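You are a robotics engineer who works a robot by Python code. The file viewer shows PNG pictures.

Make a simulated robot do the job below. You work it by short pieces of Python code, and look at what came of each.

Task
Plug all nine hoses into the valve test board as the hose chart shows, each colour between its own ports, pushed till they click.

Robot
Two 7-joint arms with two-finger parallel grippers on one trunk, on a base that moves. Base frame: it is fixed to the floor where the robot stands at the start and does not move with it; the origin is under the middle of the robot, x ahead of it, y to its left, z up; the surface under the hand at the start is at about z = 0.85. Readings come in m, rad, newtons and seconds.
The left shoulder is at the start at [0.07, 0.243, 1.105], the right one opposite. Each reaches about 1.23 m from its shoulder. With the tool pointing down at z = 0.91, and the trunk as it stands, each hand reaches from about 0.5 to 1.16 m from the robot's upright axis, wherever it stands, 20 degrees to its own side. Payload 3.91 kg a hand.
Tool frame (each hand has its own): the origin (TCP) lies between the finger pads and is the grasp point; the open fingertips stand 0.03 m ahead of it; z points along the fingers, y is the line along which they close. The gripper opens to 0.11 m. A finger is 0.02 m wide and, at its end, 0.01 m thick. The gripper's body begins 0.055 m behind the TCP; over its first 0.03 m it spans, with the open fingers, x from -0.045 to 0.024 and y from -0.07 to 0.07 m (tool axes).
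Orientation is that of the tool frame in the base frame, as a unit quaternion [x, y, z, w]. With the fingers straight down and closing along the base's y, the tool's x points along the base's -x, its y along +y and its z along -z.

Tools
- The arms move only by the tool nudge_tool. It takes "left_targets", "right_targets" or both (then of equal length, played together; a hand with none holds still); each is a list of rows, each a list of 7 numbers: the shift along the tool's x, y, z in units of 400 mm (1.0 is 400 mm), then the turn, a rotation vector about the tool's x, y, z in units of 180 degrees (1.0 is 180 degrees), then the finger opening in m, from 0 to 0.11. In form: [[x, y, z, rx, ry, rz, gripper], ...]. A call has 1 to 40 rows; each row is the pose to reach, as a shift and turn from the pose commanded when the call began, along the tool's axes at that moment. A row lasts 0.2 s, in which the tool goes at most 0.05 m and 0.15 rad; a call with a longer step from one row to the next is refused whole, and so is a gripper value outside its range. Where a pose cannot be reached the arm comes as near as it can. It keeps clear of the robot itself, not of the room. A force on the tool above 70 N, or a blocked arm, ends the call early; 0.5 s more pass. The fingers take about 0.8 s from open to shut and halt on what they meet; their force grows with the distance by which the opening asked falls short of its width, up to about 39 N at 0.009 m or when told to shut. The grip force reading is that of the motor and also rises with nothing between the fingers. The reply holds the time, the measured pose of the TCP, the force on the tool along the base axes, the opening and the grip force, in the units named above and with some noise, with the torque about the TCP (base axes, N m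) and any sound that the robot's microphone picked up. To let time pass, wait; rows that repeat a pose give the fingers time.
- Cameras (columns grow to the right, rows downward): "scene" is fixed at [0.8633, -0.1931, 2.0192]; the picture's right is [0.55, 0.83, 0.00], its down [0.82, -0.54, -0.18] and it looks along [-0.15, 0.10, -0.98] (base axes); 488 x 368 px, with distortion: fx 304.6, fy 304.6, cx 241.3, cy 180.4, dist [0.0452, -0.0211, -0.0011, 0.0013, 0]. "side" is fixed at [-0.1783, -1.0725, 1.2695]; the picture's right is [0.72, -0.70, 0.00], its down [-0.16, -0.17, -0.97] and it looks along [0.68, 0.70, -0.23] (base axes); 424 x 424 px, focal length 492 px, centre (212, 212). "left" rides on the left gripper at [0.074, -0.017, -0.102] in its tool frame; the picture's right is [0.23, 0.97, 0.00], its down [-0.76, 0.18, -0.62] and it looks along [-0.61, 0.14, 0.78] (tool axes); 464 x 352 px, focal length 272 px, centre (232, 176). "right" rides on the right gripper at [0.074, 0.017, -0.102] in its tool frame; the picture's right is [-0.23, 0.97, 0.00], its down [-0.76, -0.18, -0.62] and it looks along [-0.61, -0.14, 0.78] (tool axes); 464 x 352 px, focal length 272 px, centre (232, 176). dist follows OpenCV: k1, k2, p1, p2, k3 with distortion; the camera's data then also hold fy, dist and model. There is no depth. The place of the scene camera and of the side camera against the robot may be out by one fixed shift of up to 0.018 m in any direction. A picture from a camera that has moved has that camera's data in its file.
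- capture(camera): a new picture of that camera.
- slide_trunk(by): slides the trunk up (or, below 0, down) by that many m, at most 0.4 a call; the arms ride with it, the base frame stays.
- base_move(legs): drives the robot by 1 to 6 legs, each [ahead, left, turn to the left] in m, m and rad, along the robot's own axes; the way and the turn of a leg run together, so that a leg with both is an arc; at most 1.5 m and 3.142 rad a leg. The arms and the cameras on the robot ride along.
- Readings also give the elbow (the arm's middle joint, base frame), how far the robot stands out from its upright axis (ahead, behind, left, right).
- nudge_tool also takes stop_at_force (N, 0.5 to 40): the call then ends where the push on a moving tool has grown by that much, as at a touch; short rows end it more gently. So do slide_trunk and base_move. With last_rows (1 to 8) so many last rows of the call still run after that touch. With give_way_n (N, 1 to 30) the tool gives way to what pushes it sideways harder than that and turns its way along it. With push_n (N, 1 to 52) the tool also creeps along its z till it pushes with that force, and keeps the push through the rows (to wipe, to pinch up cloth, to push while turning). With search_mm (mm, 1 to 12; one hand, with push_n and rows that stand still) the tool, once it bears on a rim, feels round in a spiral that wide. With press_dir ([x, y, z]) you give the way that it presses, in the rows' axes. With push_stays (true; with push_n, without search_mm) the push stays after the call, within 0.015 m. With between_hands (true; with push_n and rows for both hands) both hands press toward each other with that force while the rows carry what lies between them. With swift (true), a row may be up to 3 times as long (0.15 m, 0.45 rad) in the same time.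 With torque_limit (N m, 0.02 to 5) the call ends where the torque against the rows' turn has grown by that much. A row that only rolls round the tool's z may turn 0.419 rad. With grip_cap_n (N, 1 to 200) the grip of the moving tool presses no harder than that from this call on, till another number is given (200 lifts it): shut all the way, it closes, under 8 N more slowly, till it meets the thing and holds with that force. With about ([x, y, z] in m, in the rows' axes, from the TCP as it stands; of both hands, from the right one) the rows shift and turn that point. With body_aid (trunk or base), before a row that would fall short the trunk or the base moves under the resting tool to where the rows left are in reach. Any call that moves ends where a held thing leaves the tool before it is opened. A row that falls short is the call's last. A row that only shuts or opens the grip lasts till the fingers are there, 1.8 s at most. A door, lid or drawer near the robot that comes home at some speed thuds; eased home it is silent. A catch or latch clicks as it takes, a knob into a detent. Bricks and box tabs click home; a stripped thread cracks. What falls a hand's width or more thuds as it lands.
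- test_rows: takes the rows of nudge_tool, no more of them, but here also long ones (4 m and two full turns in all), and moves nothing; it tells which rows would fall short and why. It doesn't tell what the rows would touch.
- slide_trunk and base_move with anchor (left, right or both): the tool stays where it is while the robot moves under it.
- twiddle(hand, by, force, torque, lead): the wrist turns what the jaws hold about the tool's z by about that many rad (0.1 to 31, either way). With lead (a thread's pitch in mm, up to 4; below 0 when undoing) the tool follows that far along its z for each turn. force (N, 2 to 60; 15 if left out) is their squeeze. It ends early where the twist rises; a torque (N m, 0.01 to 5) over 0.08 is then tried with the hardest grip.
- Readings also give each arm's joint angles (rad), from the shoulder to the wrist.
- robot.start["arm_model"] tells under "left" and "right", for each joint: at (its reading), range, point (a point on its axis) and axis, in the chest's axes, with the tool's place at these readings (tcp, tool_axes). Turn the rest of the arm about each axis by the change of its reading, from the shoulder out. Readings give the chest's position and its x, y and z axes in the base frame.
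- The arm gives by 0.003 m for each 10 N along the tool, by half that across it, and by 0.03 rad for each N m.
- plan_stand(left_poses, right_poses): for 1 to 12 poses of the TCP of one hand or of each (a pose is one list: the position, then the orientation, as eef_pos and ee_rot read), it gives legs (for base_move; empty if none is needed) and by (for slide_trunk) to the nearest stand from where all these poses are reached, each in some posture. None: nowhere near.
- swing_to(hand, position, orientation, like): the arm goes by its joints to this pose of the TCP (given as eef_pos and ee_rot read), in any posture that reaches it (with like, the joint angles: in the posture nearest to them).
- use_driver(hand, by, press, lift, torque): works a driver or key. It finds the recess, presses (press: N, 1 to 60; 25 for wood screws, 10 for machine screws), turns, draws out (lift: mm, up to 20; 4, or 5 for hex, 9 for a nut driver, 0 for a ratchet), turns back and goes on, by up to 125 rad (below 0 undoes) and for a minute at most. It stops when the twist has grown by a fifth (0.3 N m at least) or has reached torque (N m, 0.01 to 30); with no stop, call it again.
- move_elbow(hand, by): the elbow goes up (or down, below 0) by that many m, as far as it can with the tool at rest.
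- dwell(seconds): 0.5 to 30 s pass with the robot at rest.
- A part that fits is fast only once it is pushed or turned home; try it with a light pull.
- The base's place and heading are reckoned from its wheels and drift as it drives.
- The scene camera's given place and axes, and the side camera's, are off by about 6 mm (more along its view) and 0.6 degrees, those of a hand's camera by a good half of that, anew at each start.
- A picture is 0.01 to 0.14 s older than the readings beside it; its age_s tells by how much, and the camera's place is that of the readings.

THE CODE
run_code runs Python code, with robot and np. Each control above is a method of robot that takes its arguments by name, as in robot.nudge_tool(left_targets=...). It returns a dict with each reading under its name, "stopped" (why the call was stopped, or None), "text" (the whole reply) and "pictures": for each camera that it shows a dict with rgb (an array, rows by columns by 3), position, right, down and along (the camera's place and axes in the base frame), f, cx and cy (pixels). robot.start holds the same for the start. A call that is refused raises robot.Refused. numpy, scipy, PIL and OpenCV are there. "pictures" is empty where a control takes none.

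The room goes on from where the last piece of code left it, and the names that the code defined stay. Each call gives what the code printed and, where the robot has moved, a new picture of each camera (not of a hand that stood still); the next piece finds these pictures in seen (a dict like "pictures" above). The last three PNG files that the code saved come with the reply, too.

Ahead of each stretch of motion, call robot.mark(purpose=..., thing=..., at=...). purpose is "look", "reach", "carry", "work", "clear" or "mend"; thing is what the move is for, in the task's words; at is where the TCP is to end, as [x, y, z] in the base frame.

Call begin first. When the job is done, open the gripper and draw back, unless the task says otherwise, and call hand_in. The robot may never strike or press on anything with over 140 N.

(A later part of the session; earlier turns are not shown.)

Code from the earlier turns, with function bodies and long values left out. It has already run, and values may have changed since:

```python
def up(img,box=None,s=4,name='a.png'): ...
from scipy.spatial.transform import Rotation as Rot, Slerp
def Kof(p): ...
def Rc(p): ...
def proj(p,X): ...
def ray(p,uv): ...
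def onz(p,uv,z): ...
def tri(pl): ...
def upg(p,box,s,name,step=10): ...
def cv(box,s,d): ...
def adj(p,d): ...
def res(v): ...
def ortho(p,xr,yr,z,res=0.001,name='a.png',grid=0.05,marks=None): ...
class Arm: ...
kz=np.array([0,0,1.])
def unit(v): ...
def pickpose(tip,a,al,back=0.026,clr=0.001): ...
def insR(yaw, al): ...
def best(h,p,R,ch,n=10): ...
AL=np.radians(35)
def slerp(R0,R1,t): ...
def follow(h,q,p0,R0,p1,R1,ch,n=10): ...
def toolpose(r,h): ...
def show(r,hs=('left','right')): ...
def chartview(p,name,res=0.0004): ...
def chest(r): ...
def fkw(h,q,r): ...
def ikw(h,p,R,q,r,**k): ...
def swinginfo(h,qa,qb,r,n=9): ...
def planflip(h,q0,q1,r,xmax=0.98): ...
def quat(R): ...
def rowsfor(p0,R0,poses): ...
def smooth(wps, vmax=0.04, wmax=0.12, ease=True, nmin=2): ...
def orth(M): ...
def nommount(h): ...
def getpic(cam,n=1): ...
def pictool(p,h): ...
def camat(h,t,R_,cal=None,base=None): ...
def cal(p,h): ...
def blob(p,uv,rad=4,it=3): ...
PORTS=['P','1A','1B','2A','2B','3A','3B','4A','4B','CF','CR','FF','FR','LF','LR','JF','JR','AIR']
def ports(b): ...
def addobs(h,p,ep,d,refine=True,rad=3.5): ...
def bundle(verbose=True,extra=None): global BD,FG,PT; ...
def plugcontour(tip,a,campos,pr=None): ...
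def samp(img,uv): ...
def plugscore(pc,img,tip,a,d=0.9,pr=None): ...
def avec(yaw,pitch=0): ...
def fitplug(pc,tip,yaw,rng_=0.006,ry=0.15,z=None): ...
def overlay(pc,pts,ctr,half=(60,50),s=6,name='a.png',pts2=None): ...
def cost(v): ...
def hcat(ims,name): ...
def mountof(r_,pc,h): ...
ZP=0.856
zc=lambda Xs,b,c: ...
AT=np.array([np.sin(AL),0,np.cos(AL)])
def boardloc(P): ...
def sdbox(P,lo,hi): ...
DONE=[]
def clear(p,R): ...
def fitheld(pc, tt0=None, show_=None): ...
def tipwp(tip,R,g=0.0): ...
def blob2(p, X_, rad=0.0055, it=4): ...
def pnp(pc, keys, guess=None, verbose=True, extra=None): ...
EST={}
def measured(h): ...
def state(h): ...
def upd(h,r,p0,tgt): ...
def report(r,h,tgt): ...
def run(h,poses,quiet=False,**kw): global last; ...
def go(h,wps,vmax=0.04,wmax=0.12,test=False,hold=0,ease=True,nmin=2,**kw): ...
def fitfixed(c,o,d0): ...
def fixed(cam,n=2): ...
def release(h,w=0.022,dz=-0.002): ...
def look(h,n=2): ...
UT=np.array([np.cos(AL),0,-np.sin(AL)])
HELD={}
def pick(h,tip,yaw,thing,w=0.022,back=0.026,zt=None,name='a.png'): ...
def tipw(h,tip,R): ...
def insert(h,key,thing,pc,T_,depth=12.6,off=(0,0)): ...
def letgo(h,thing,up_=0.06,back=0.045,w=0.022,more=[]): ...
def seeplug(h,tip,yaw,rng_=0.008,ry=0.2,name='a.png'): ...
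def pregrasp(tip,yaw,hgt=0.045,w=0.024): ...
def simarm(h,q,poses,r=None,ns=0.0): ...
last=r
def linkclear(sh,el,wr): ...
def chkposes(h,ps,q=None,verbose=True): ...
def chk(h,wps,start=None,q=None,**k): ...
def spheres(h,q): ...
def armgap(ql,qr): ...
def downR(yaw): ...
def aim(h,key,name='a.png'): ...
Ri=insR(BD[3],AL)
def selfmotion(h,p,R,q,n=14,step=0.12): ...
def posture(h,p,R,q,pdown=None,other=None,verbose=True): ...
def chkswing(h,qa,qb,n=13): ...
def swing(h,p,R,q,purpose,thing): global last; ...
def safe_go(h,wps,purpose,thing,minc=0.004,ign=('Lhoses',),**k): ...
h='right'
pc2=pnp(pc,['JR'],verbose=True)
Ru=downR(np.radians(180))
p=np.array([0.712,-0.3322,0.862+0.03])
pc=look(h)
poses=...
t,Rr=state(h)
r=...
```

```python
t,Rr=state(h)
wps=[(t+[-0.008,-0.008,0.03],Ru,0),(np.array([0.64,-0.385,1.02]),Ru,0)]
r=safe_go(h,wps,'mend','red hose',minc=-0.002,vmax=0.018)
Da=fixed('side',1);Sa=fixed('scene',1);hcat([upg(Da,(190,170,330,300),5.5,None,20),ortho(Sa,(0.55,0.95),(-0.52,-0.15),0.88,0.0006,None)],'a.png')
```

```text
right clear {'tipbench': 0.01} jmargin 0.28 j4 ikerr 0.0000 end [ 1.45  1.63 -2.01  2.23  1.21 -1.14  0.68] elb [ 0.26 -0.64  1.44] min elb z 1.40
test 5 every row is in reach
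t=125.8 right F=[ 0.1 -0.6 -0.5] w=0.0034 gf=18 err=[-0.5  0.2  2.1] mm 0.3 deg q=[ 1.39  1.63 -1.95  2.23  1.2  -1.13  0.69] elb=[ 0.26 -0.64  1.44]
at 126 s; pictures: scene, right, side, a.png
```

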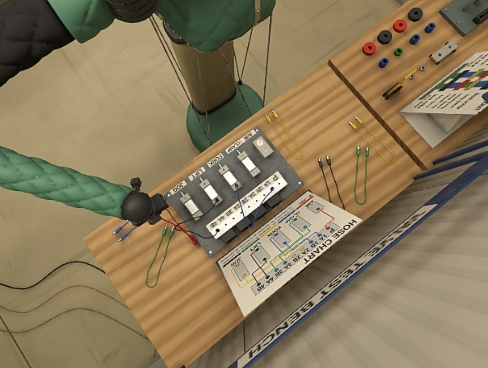

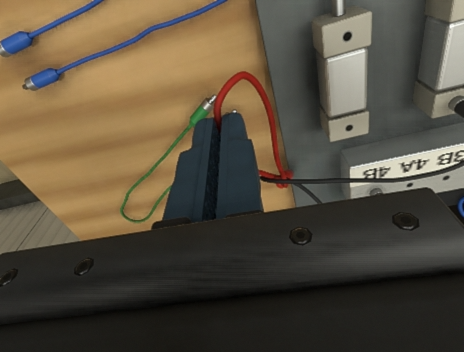

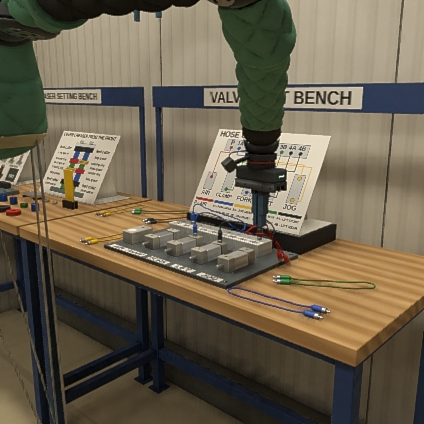

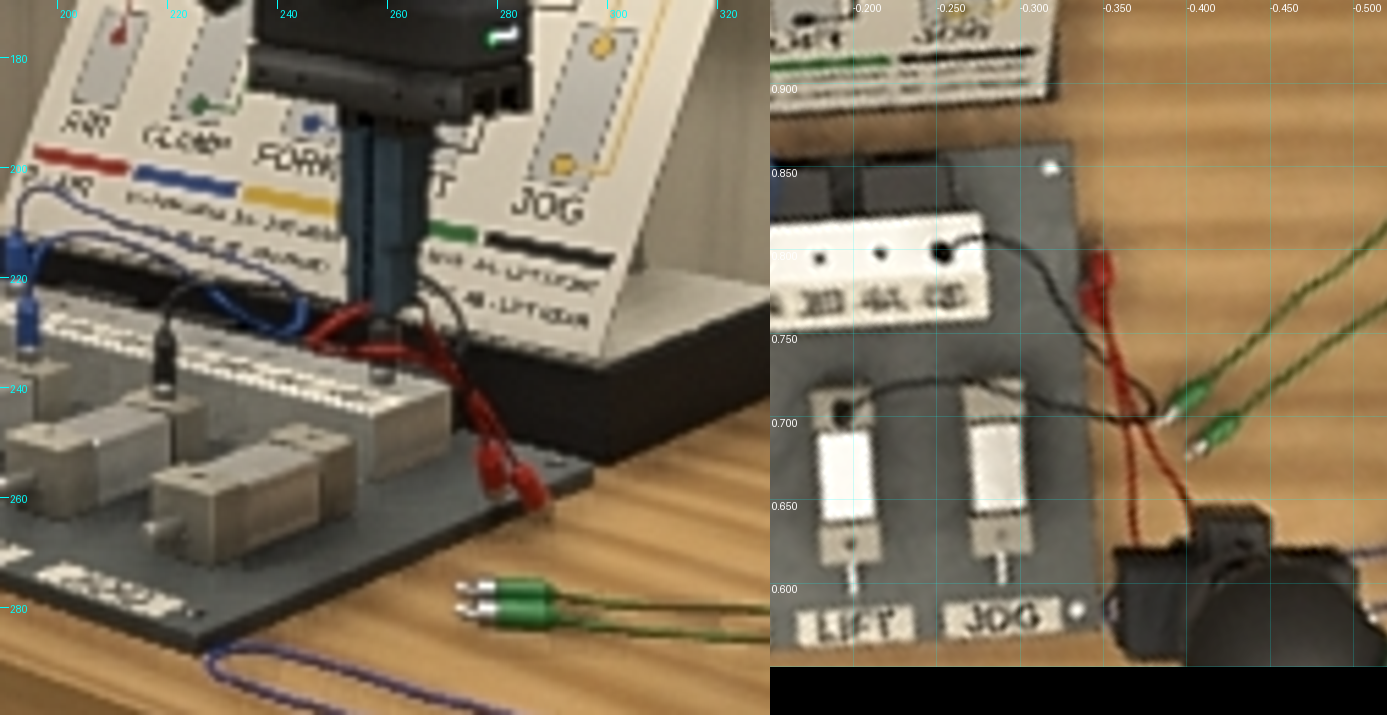

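```python
wps=[(np.array([0.625,-0.42,1.12]),Ru,0),(np.array([0.615,-0.45,1.22]),Ru,0)]
r=safe_go(h,wps,'mend','red hose',vmax=0.016)
Da=fixed('side',1);Sa=fixed('scene',1);hcat([upg(Da,(190,110,350,300),4,None,20),ortho(Sa,(0.55,0.95),(-0.52,-0.15),0.88,0.0006,None)],'a.png')
```

```text
right clear {} jmargin 0.21 j4 ikerr 0.0000 end [ 1.57  1.87 -1.66  2.3   1.51 -1.5   0.43] elb [ 0.14 -0.62  1.45] min elb z 1.44
test 7 every row is in reach
t=129.1 right F=[ 0.4 -0.3 -0.8] w=0.0034 gf=17 err=[-0.3 -0.5 -0.2] mm 0.3 deg q=[ 1.62  1.87 -1.7   2.31  1.49 -1.51  0.43] elb=[ 0.14 -0.62  1.44]
at 129 s; pictures: scene, right, side, a.png
```

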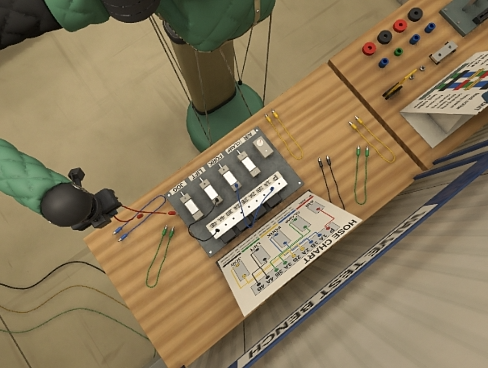

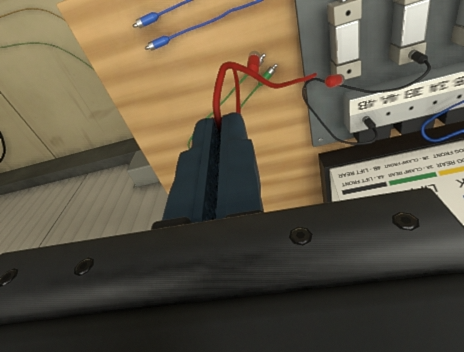

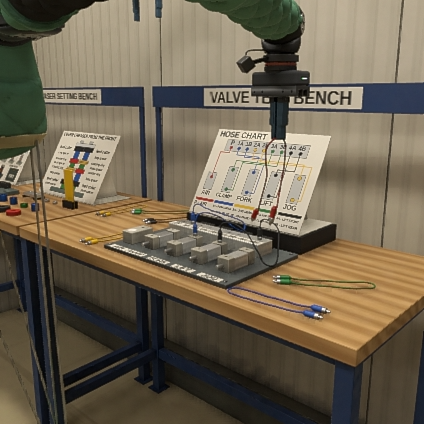

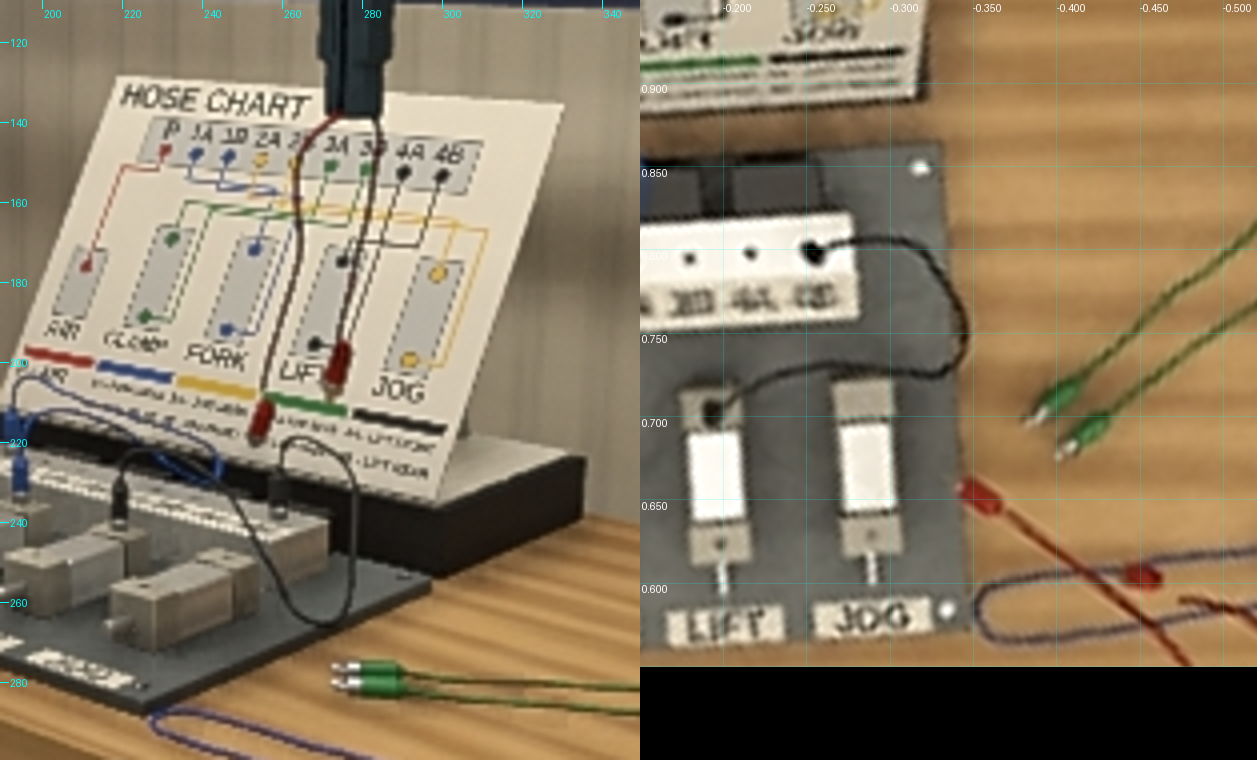

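```python
t,Rr=state(h)
wps=[(np.array([0.68,-0.25,1.25]),downR(np.radians(190)),0),(np.array([0.69,0.0,1.25]),downR(np.radians(215)),0),(np.array([0.63,0.27,1.21]),downR(np.radians(245)),0),(np.array([0.585,0.42,1.135]),downR(np.radians(265)),0)]
o=chk(h,wps);ql=np.array(last['left_joint angles']);print(min(armgap(ql,s[0]) for s in chkposes.sim))
r=safe_go(h,wps,'carry','red hose',vmax=0.035)
Da=fixed('side',1);upg(Da,(20,110,200,270),4.5,'a.png',20)
```

```text
right clear {} jmargin 0.05 j4 ikerr 0.0000 end [ 1.48 -0.07 -1.76  2.01  1.41 -1.44  0.62] elb [ 0.8  -0.02  1.4 ] min elb z 1.40
0.10436391465034789
right clear {} jmargin 0.05 j4 ikerr 0.0000 end [ 1.48 -0.07 -1.76  2.01  1.41 -1.44  0.62] elb [ 0.8  -0.02  1.4 ] min elb z 1.40
test 25 every row is in reach
t=139.3 right F=[-0.2  0.6  0.6] w=0.0034 gf=18 err=[2.5 0.5 0. ] mm 0.2 deg q=[ 1.48 -0.06 -1.76  2.04  1.39 -1.45  0.63] elb=[ 0.8  -0.03  1.4 ]
at 139 s; pictures: scene, right, left, side, a.png
```

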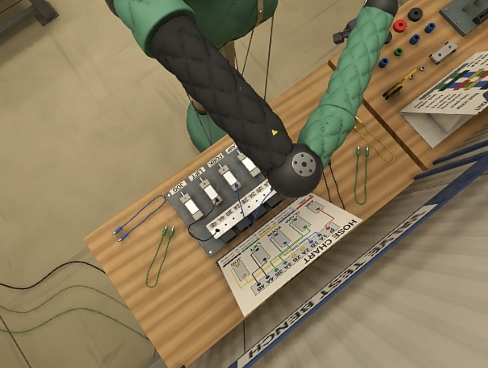

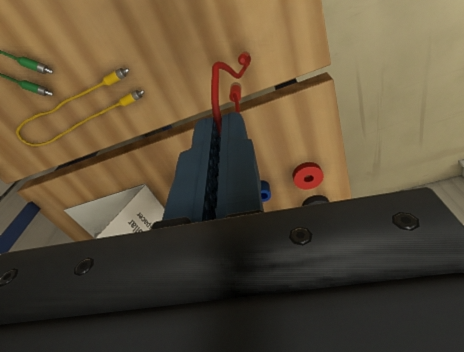

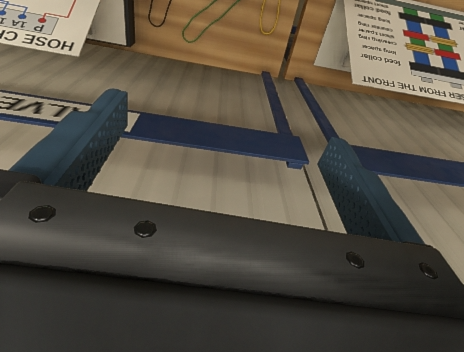

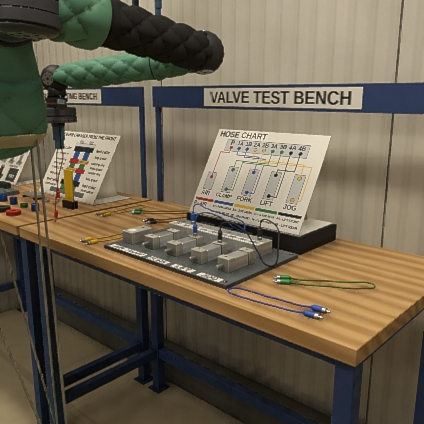

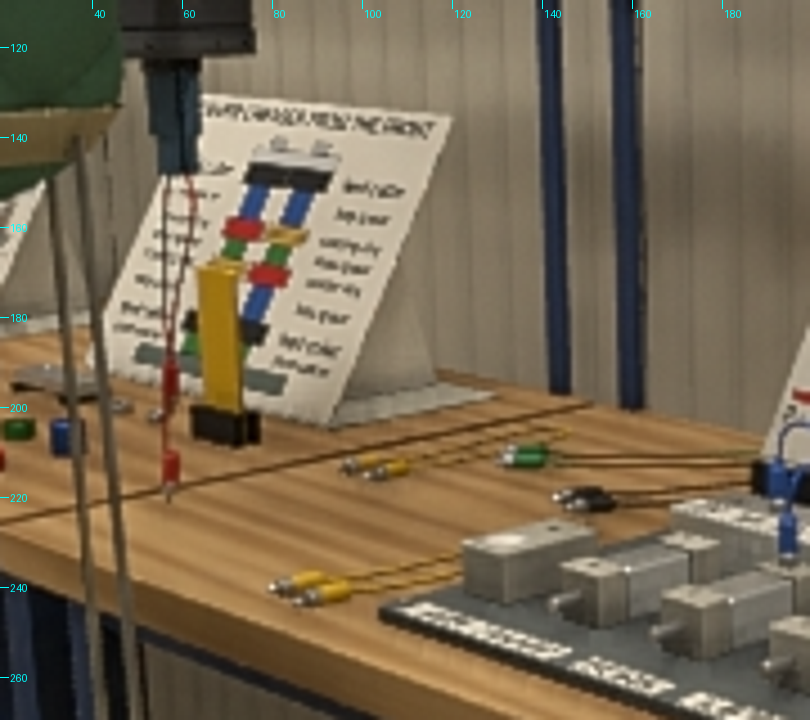

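```python
t,Rr=state(h);Rl=downR(np.radians(275))
wps=[(np.array([0.59,0.405,1.10]),Rr,0),(np.array([0.615,0.335,1.03]),slerp(Rr,Rl,0.5),0),(np.array([0.636,0.28,0.945]),Rl,0),(np.array([0.642,0.268,0.886]),Rl,0)]
r=safe_go(h,wps,'carry','red hose',vmax=0.022,minc=0.002)
t,Rr=state(h);robot.mark(purpose='clear',thing='red hose',at=(t+0.06*kz).round(3).tolist())
r=run(h,[(t,Rr,0.016)]*3+[(t+d*kz,Rr,0.02) for d in(0.012,0.035,0.06)],grip_cap_n=200)
Sa=fixed('scene',2);Da=fixed('side',1);hcat([ortho(Sa,(0.45,0.80),(0.1,0.56),0.856,0.0007,None),upg(Da,(20,170,170,270),5,None,20)],'a.png')
```

```text
right clear {'tipbench': 0.006} jmargin 0.36 j2 ikerr 0.0000 end [ 1.29  0.2  -2.1   1.98  1.05 -1.17  0.3 ] elb [ 0.78 -0.16  1.29] min elb z 1.29
test 9 every row is in reach
t=146.1 right F=[ 0.1  0.1 -0.3] w=0.0034 gf=17 err=[-2.   0.1  0.8] mm 0.2 deg q=[ 1.29  0.19 -2.1   1.97  1.04 -1.18  0.3 ] elb=[ 0.77 -0.17  1.29] 
t=148.1 right F=[ 0.2  0.3 -0.2] w=0.0199 gf=0 err=[1.5 1.2 1.1] mm 0.1 deg q=[ 1.36  0.2  -2.05  2.05  1.12 -1.23  0.32] elb=[ 0.78 -0.17  1.33]
at 148 s; pictures: scene, right, side, a.png
```

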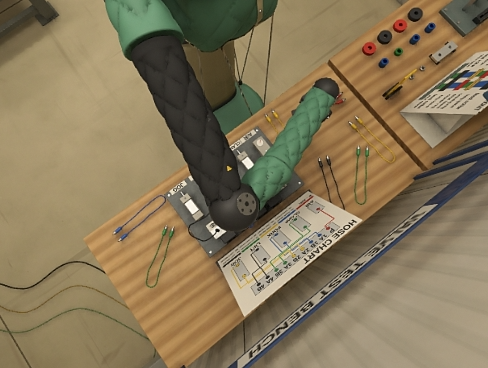

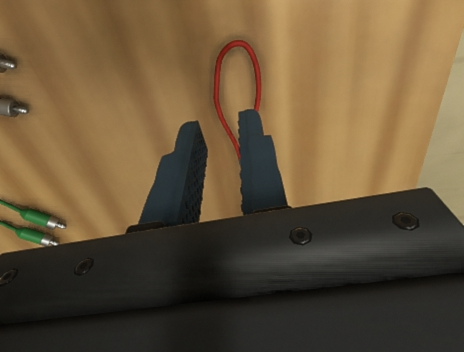

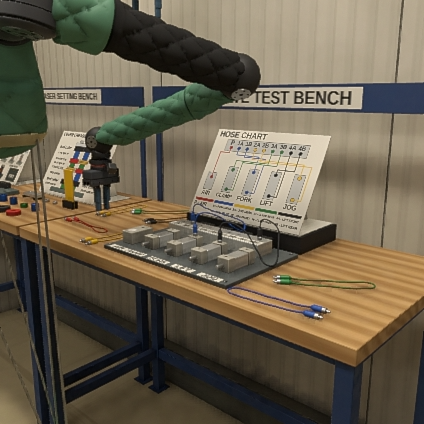

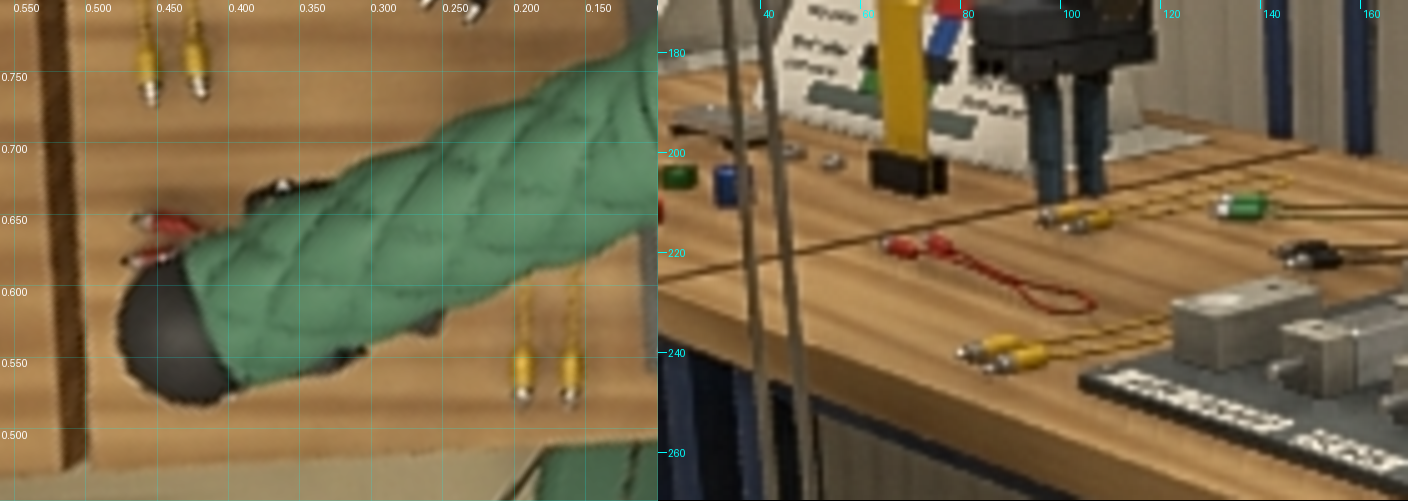

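```python
t,Rr=state(h);tip=np.array([0.622,0.472,ZP]);yaw=np.radians(103);pg=pregrasp(tip,yaw,0.06)
Rm=slerp(downR(np.radians(185)),pickpose(tip,avec(np.radians(185)),AL)[1],0.4)
wps=[(np.array([0.64,0.33,0.985]),Rm,0.022),pg[1]]
r=safe_go(h,wps,'reach','red hose')
pc=look(h);Da=fixed('side',2);hcat([ortho(pc,(0.58,0.69),(0.37,0.50),0.856,0.0002,None,0.01),upg(Da,(55,205,115,240),10,None,10)],'a.png')
```

```text
right clear {} jmargin 0.30 j7 ikerr 0.0001 end [ 0.74  0.33 -1.53  1.89  1.1  -0.67  2.71] elb [ 0.62 -0.23  1.07] min elb z 1.07
test 28 every row is in reach
t=154.2 right F=[ 0.5 -0.1  0.8] w=0.0235 gf=0 err=[ 1.7  0.3 -0.2] mm 0.4 deg q=[ 0.75  0.33 -1.54  1.88  1.1  -0.66  2.71] elb=[ 0.62 -0.24  1.07]
at 154 s; pictures: scene, right, side, a.png
```

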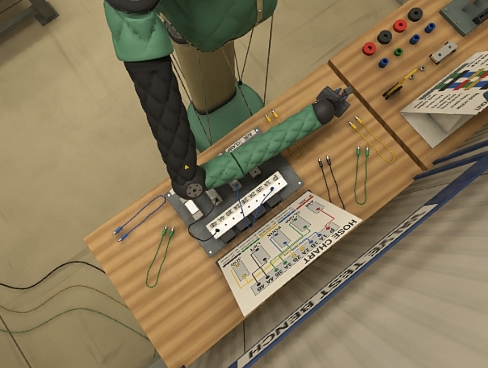

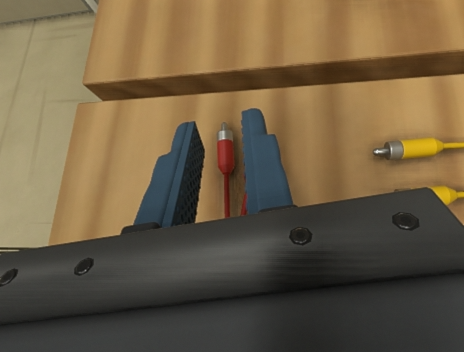

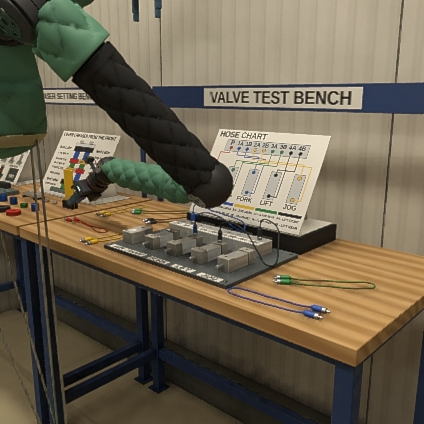

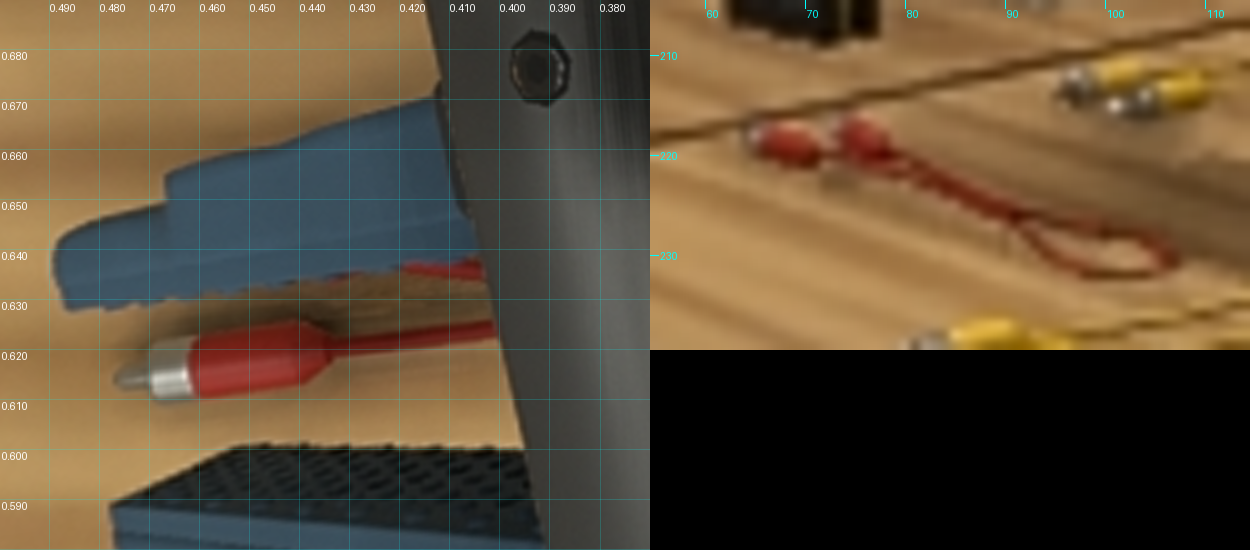

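```python
robot.mark(purpose='reach',thing='red hose',at=state(h)[0].round(3).tolist())
r=robot.move_elbow(hand='right',by=0.07);last=r;show(r,['right'])
tip,yaw=seeplug(h,[0.614,0.477],np.radians(99),0.004,0.1,None)
n_=np.cross(kz,avec(yaw))
ok=pick(h,tip+0.0008*n_,yaw,'red hose',w=0.018);print(ok)
```

```text
t=155.2 stopped=None
 right p=[0.6366 0.4165 0.9352] F=[ 0.8 -0.1  0.5] w=0.0235 gf=0.0 q=[ 0.93  0.32 -1.74  1.89  1.09 -0.49  2.87] elb=[ 0.68 -0.23  1.14]
plug [0.6146 0.4765 0.856 ] 96.9 6.3
t=158.6 right F=[0.9 0.2 0. ] w=0.0177 gf=0 err=[ 0.7 -1.2  9.6] mm 0.3 deg q=[ 0.53  0.29 -1.41  1.83  0.91 -0.7   2.72] elb=[ 0.54 -0.22  1.  ] ["stopped in row 14 (right hand): the force on the tool changed by as much as was asked; the commanded pose now lies on the row's line, as far along as the tool got"]
  touch at 4.7 mm
UNEXPECTED
False
at 159 s; pictures: scene, right, side
```

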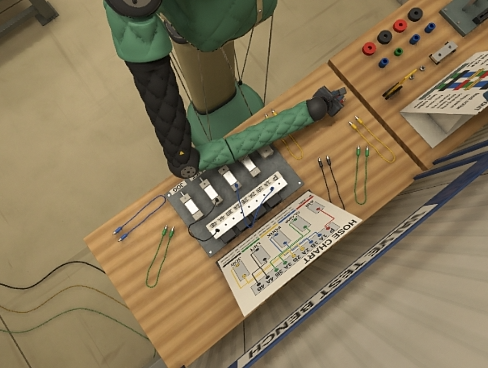

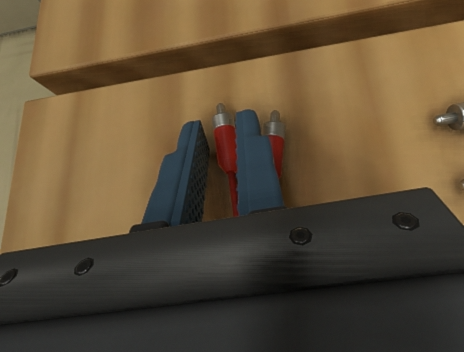

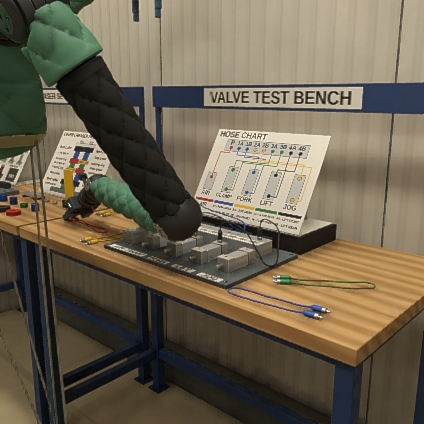

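```python
pc=look(h);f1=fitplug(pc,tip,yaw,0.003,0.1);f2=fitplug(pc,[0.648,0.468],np.radians(75),0.006,0.2);print(f1,f2)
Da=fixed('side',2)
hcat([overlay(pc,plugcontour(f1[0],avec(f1[1]),pc['position'])[0],(240,150),(70,70),5,None,plugcontour(f2[0],avec(f2[1]),pc['position'])[0]),upg(Da,(50,170,230,270),5,None,20)],'a.png')
t,Rr=state(h);print(Rr.T@(f1[0]-0.026*avec(f1[1])-t),Rr.T@(f2[0]-0.026*avec(f2[1])-t),Rr.T@(f2[0]-0.037*avec(f2[1])-t))
```

```text
(array([0.61403668, 0.47602899, 0.856     ]), np.float64(1.6963959807230025), np.float64(6.008534876699827)) (array([0.64614586, 0.46804196, 0.856     ]), np.float64(1.4172712904658185), np.float64(4.88067230425311))
[-0.00862736 -0.00011046  0.02970893] [-0.01481967  0.02364983  0.02087051] [-0.02090667  0.02068536  0.012201  ]
at 159 s; pictures: a.png
```

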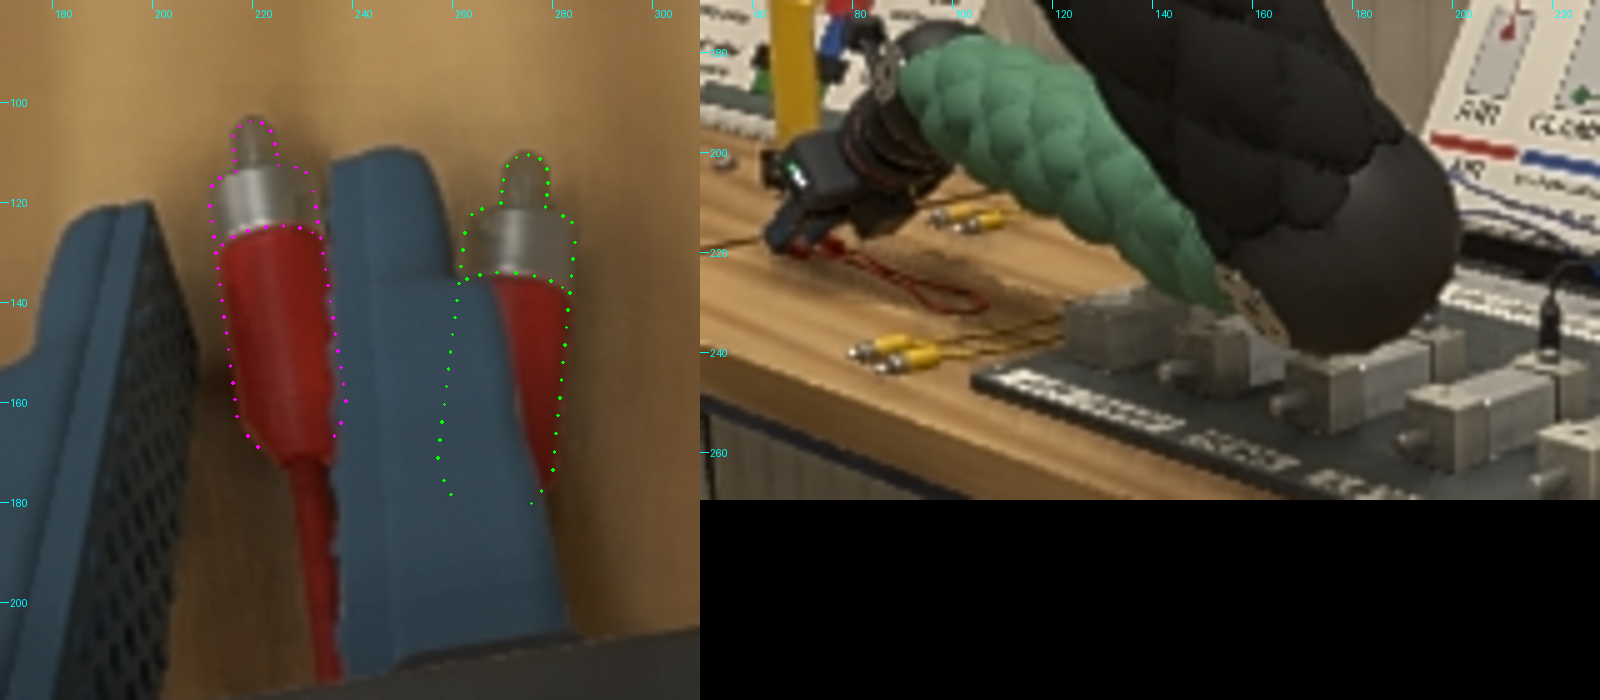

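```python
t,Rr=state(h);robot.mark(purpose='reach',thing='red hose',at=(t-0.005*kz).round(3).tolist())
r=run(h,[(t,Rr,0.030)]*3)
tip,yaw=seeplug(h,tip,yaw,0.004,0.1,'b.png')
ok=pick(h,tip,yaw,'red hose',w=0.030);print(ok)
```

```text
t=159.5 right F=[-0.9 -0.2  0. ] w=0.0297 gf=0 err=[-1.   0.5  1.5] mm 0.1 deg q=[ 0.53  0.3  -1.41  1.83  0.9  -0.71  2.72] elb=[ 0.54 -0.22  1.  ] 
plug [0.6158 0.4763 0.856 ] 97.4 6.3
t=161.6 right F=[ 0.2 -0.2  0.8] w=0.0297 gf=0 err=[0.2 0.5 6.3] mm 0.3 deg q=[ 0.54  0.29 -1.42  1.82  0.92 -0.7   2.7 ] elb=[ 0.54 -0.22  1.  ] ["stopped in row 8 (right hand): the force on the tool changed by as much as was asked; the commanded pose now lies on the row's line, as far along as the tool got"]
  touch at 1.8 mm
t=162.9 right F=[-0.7  0.2 -0.3] w=0.0113 gf=39 err=[ 0.2  0.5 -0.1] mm 0.3 deg q=[ 0.54  0.29 -1.42  1.82  0.93 -0.7   2.7 ] elb=[ 0.54 -0.21  1.  ] 
  held [ 9.9  0.3 47.3] s=44.4 [ 0.574 -0.006  0.819] 6.3
True
at 163 s; pictures: scene, right, side, b.png, a.png
```

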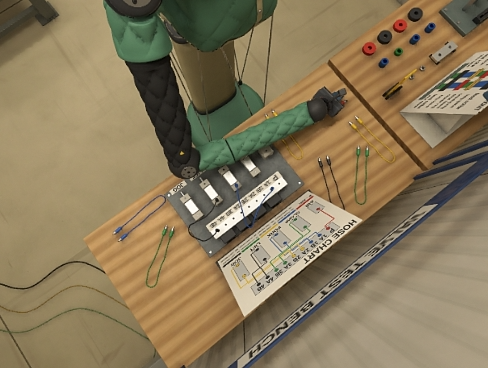

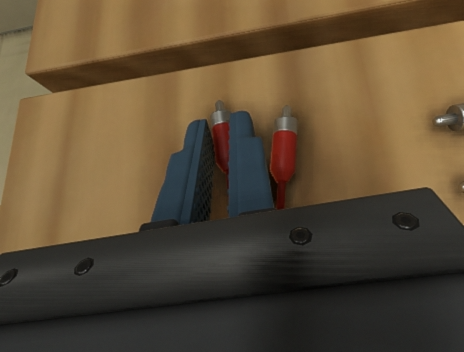

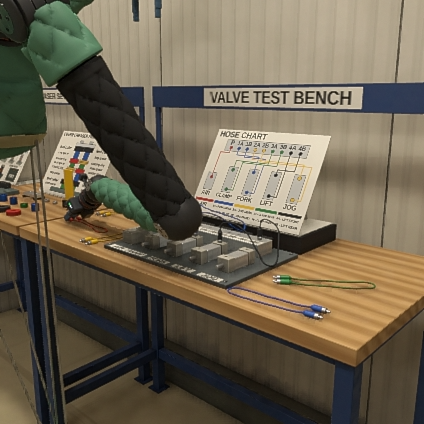

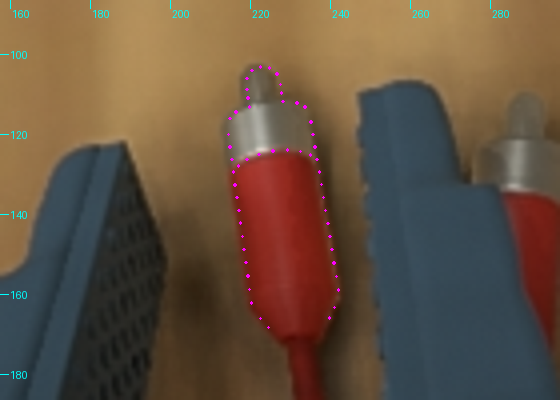

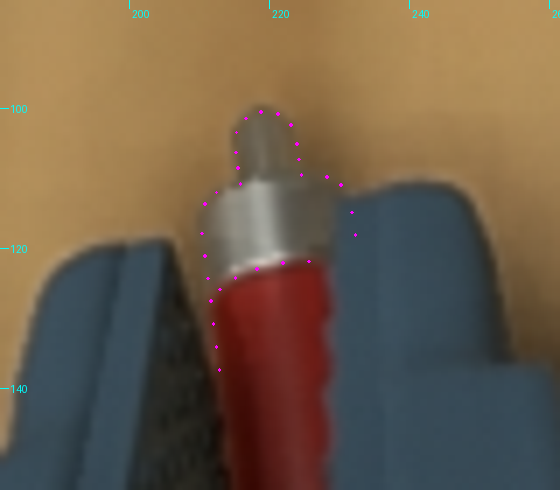

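```python
HELD[h]=HELD[h]-0.0007*UT
t,Rr=state(h);port=PT['AIR']
wps=[(t+[0,-0.012,0.055],Rr,0),tipw(h,[0.62,0.28,0.95],slerp(Rr,Ri,0.5)),tipw(h,port+[-0.005,0.04,0.04],slerp(Rr,Ri,0.97)),tipw(h,port+[0,0,0.014],Ri)]
o=chk(h,wps);print([s[2].round(2).tolist() for s in chkposes.sim[::3]])
r=safe_go(h,wps,'carry','red hose',minc=-0.002,vmax=0.03,wmax=0.10)
if r:
    pc=pnp(look(h),[k for k in PORTS if k not in DONE and k!='AIR']);c,dia,con=blob2(pc,PT['AIR'],0.007);c,dia,con=blob2(pc,c);print('AIR',((c-PT['AIR'])*1e3).round(1),dia,con)
    overlay(pc,[c]+[PT[k] for k in pc['ob']],(232,110),(232,110),2.5,'a.png')
```

```text
right clear {'bench': 0.022, 'tipbench': 0.002, 'Lhoses': -0.011} jmargin 0.11 j4 ikerr 0.0000 end [ 1.2   0.63 -2.15  2.4   0.18 -1.55  2.  ] elb [ 0.68 -0.39  1.27] min elb z 1.01
[[0.54, -0.22, 1.01], [0.59, -0.24, 1.05], [0.64, -0.27, 1.1], [0.67, -0.3, 1.15], [0.68, -0.32, 1.19], [0.7, -0.33, 1.23], [0.7, -0.35, 1.26]]
right clear {'bench': 0.022, 'tipbench': 0.002, 'Lhoses': -0.011} jmargin 0.11 j4 ikerr 0.0000 end [ 1.2   0.63 -2.15  2.4   0.18 -1.55  2.  ] elb [ 0.68 -0.39  1.27] min elb z 1.01
test 21 every row is in reach
t=168.4 right F=[-0.2  0.7 -1.3] w=0.0113 gf=39 err=[-0.1 -2.2  2.8] mm 0.2 deg q=[ 1.14  0.66 -2.09  2.4   0.16 -1.57  1.94] elb=[ 0.66 -0.4   1.25] 
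    P [6.6 0.5] 6.3 18 REJ
    1B [-6.7  1.9] 5.5 64 
    2A [-7.3  2.9] 5.7 58 
    2B [-7.7  4.2] 5.2 52 REJ
    3A [-7.8  5.4] 5.9 44 
    3B [-8.4  6.6] 6.1 41 
    CF [-3.6  1.3] 6.2 46 
    CR [-5.2  1.2] 5.9 100 
  pnp d [ 1.8  1.1  1.9 -4.2  1.3 -3.2] sd [0.2 0.3 0.3] res 1.6
AIR [-0.1  0.7  0. ] 0.006128105663344406 69.48547704638176
at 168 s; pictures: scene, right, side, a.png
```

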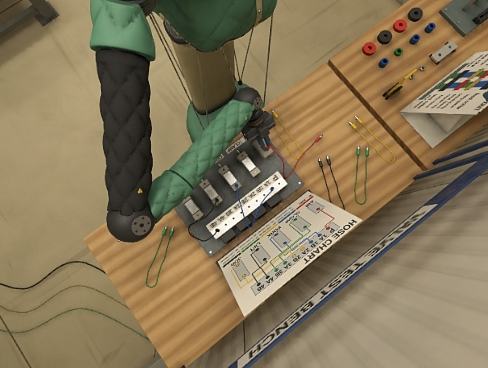

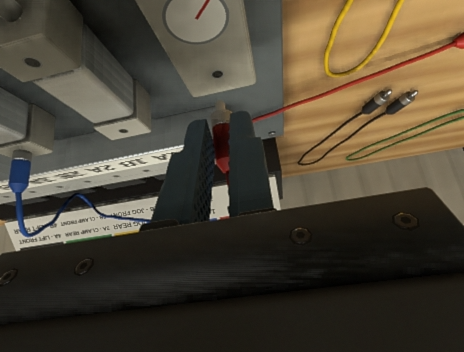

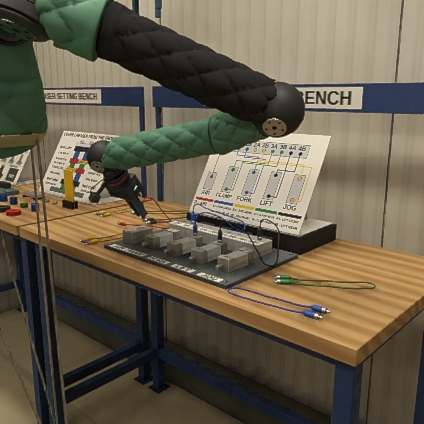

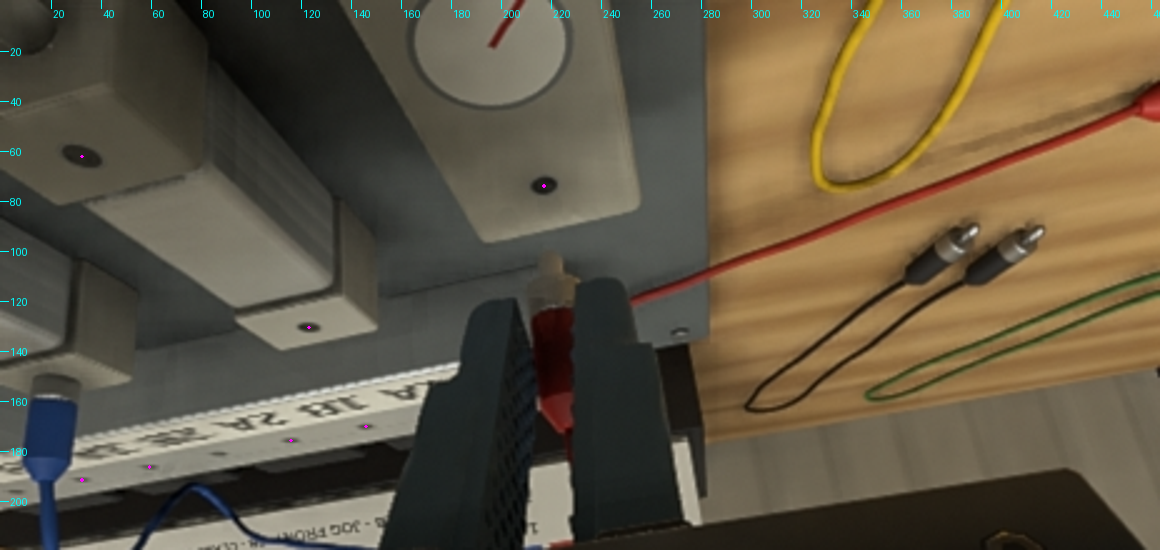

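```python
PT['AIR']=c
T_,aa,sc=fitheld(pc,HELD[h]);t,Rr=pc['tool'];print((T_-HELD[h])*1e3,aa,sc,(t+Rr@T_-PT['AIR'])*1e3)
ok=insert(h,'AIR','red hose',pc,T_)
if ok:
    r=letgo(h,'red hose',0.045)
    Sa=fixed('scene',2);Da=fixed('side',2);hcat([ortho(Sa,(0.50,0.95),(-0.10,0.50),0.856,0.0008,None),upg(Da,(80,170,220,260),5,None,20)],'a.png')
```

```text
[0.1721065  0.33157064 0.24579356] [0.57356808 0.00539777 0.81914011] 5.67326553395768 [ 1.66070101 -0.73055865 17.42899368]
t=172.0 right F=[-2.5 -2.9 15.3] w=0.0113 gf=39 err=[-1.2  0.1  2.5] mm 0.6 deg q=[ 1.1   0.65 -2.1   2.36  0.1  -1.55  1.95] elb=[ 0.65 -0.4   1.23] ['heard: snap']
t=172.9 right F=[-3.9 -1.7  3.5] w=0.0113 gf=38 err=[-0.9  0.  -2.5] mm 0.5 deg q=[ 1.1   0.65 -2.1   2.36  0.12 -1.54  1.94] elb=[ 0.66 -0.4   1.24] 
CHECK
at 173 s; pictures: scene, right, side
```

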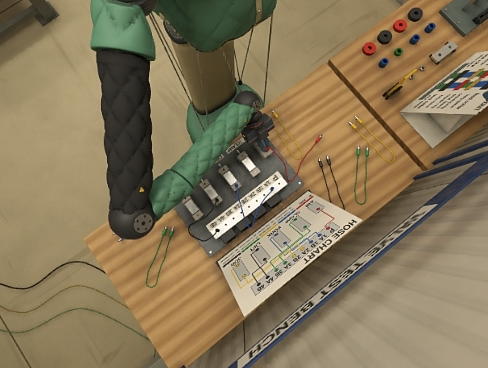

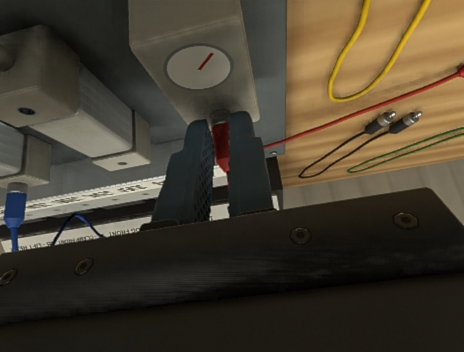

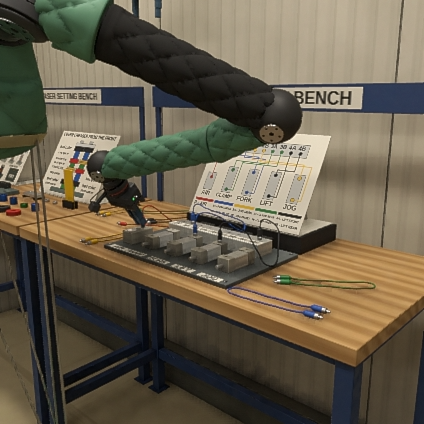

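```python
def insert(h,key,thing,pc,T_,depth=12.4,off=(0,0)):
    port=PT[key];EST[h]=pc['tool'];t,Rr=EST[h];HELD[h]=T_
    a=Rr@AT;Rn=Rot.from_rotvec(np.cross(a,-kz)).as_matrix()@Rr
    w=port+[off[0],off[1],0]-Rn@T_;hgt=(t+Rr@T_-port)[2]*1e3
    robot.mark(purpose='work',thing=thing,at=(w-0.009*kz).round(3).tolist())
    hs=list(np.linspace(hgt,4,max(2,int(np.ceil((hgt-4)/4))+1))[1:])
    poses=[(w+d*1e-3*kz,Rn,0) for d in hs+list(np.linspace(2.5,-depth,12))]
    r=run(h,poses,stop_at_force=22)
    if 'snap' not in r['text'] or r['stopped']: print('NO CLEAN SNAP');return False
    EST[h]=poses[-1][:2];t=poses[-1][0];up_=(r[h+'_ft_force'][2]+5.5)/2.6*1e-3
    r=run(h,[(t+f*up_*kz,Rn,0) for f in (0.5,0.85,1,1)]);EST[h]=(t+up_*kz,Rn)
    ok=r[h+'_ft_force'][2]<-2
    if ok: DONE.append(key)
    print('holds' if ok else 'CHECK');return ok
t,Rr=state(h);r=run(h,[(t+d*1e-3*kz,Rr,0) for d in(2,3.3,3.3)])
if r[h+'_ft_force'][2]<-2:
    DONE.append('AIR');r=letgo(h,'red hose',0.045)
    Sa=fixed('scene',2);Da=fixed('side',2);hcat([ortho(Sa,(0.50,0.95),(-0.10,0.50),0.856,0.0008,None),upg(Da,(80,170,220,260),5,None,20)],'a.png')
```

```text
t=173.6 right F=[-3.4 -0.8 -7.5] w=0.0113 gf=39 err=[ 0.5 -0.7 -3.7] mm 0.5 deg q=[ 1.1   0.66 -2.1   2.36  0.13 -1.54  1.94] elb=[ 0.65 -0.4   1.24] 
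t=175.9 right F=[-0.4  0.8 -0.6] w=0.0223 gf=0 err=[-0.  -0.6 -2.2] mm 0.5 deg q=[ 1.17  0.66 -2.06  2.52  0.2  -1.68  1.94] elb=[ 0.67 -0.4   1.26]
at 176 s; pictures: scene, right, side, a.png
```

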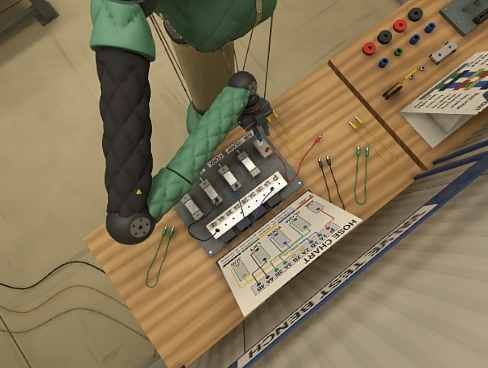

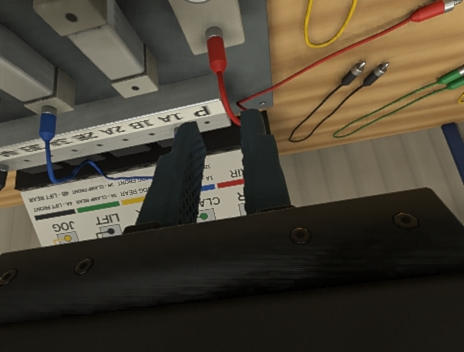

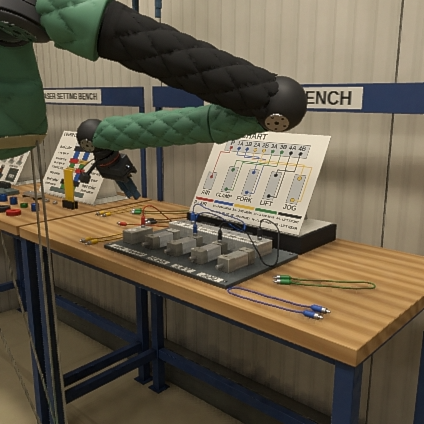

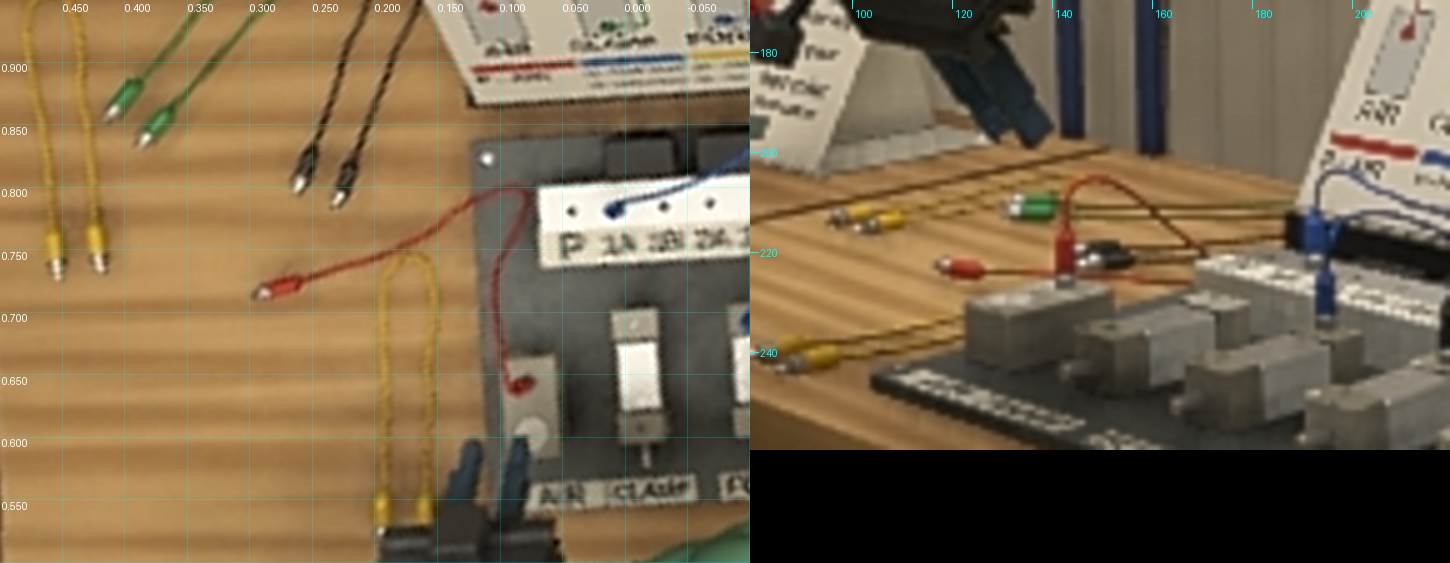

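```python
tip,yaw,sc=fitplug(Sa,[0.713,0.297],np.radians(105),0.008,0.2);print(tip,np.degrees(yaw),sc)
pg=pregrasp(tip,yaw,0.05);p,R=pickpose(tip,avec(yaw),AL);t,Rr=state(h)
wps=[(np.array([0.68,0.17,1.02]),slerp(Rr,R,0.55),0.024)]+pg
chk(h,wps+[(p,R,0.02)])
r=safe_go(h,wps,'reach','red hose')
if r: tip,yaw=seeplug(h,tip,yaw)
```

```text
[0.71667892 0.29918996 0.856     ] 101.82095297946819 8.24344424956138
right clear {'bench': 0.021, 'tipbench': 0.001, 'Lhoses': -0.017} jmargin 0.00 j4 ikerr 0.0000 end [ 0.68  0.56 -1.41  1.81  1.5  -0.67  2.2 ] elb [ 0.57 -0.35  1.09] min elb z 1.09
right clear {'Lhoses': 0.025} jmargin 0.00 j4 ikerr 0.0000 end [ 0.72  0.6  -1.39  1.89  1.49 -0.7   2.28] elb [ 0.58 -0.37  1.11] min elb z 1.11
test 19 every row is in reach
t=180.2 right F=[-0.5 -0.1 -0.5] w=0.0232 gf=0 err=[-1.7  0.9 -2. ] mm 0.4 deg q=[ 0.72  0.61 -1.4   1.9   1.48 -0.7   2.27] elb=[ 0.57 -0.38  1.11] 
plug [0.7129 0.3    0.856 ] 104.8 7.2
at 180 s; pictures: scene, right, side, a.png
```

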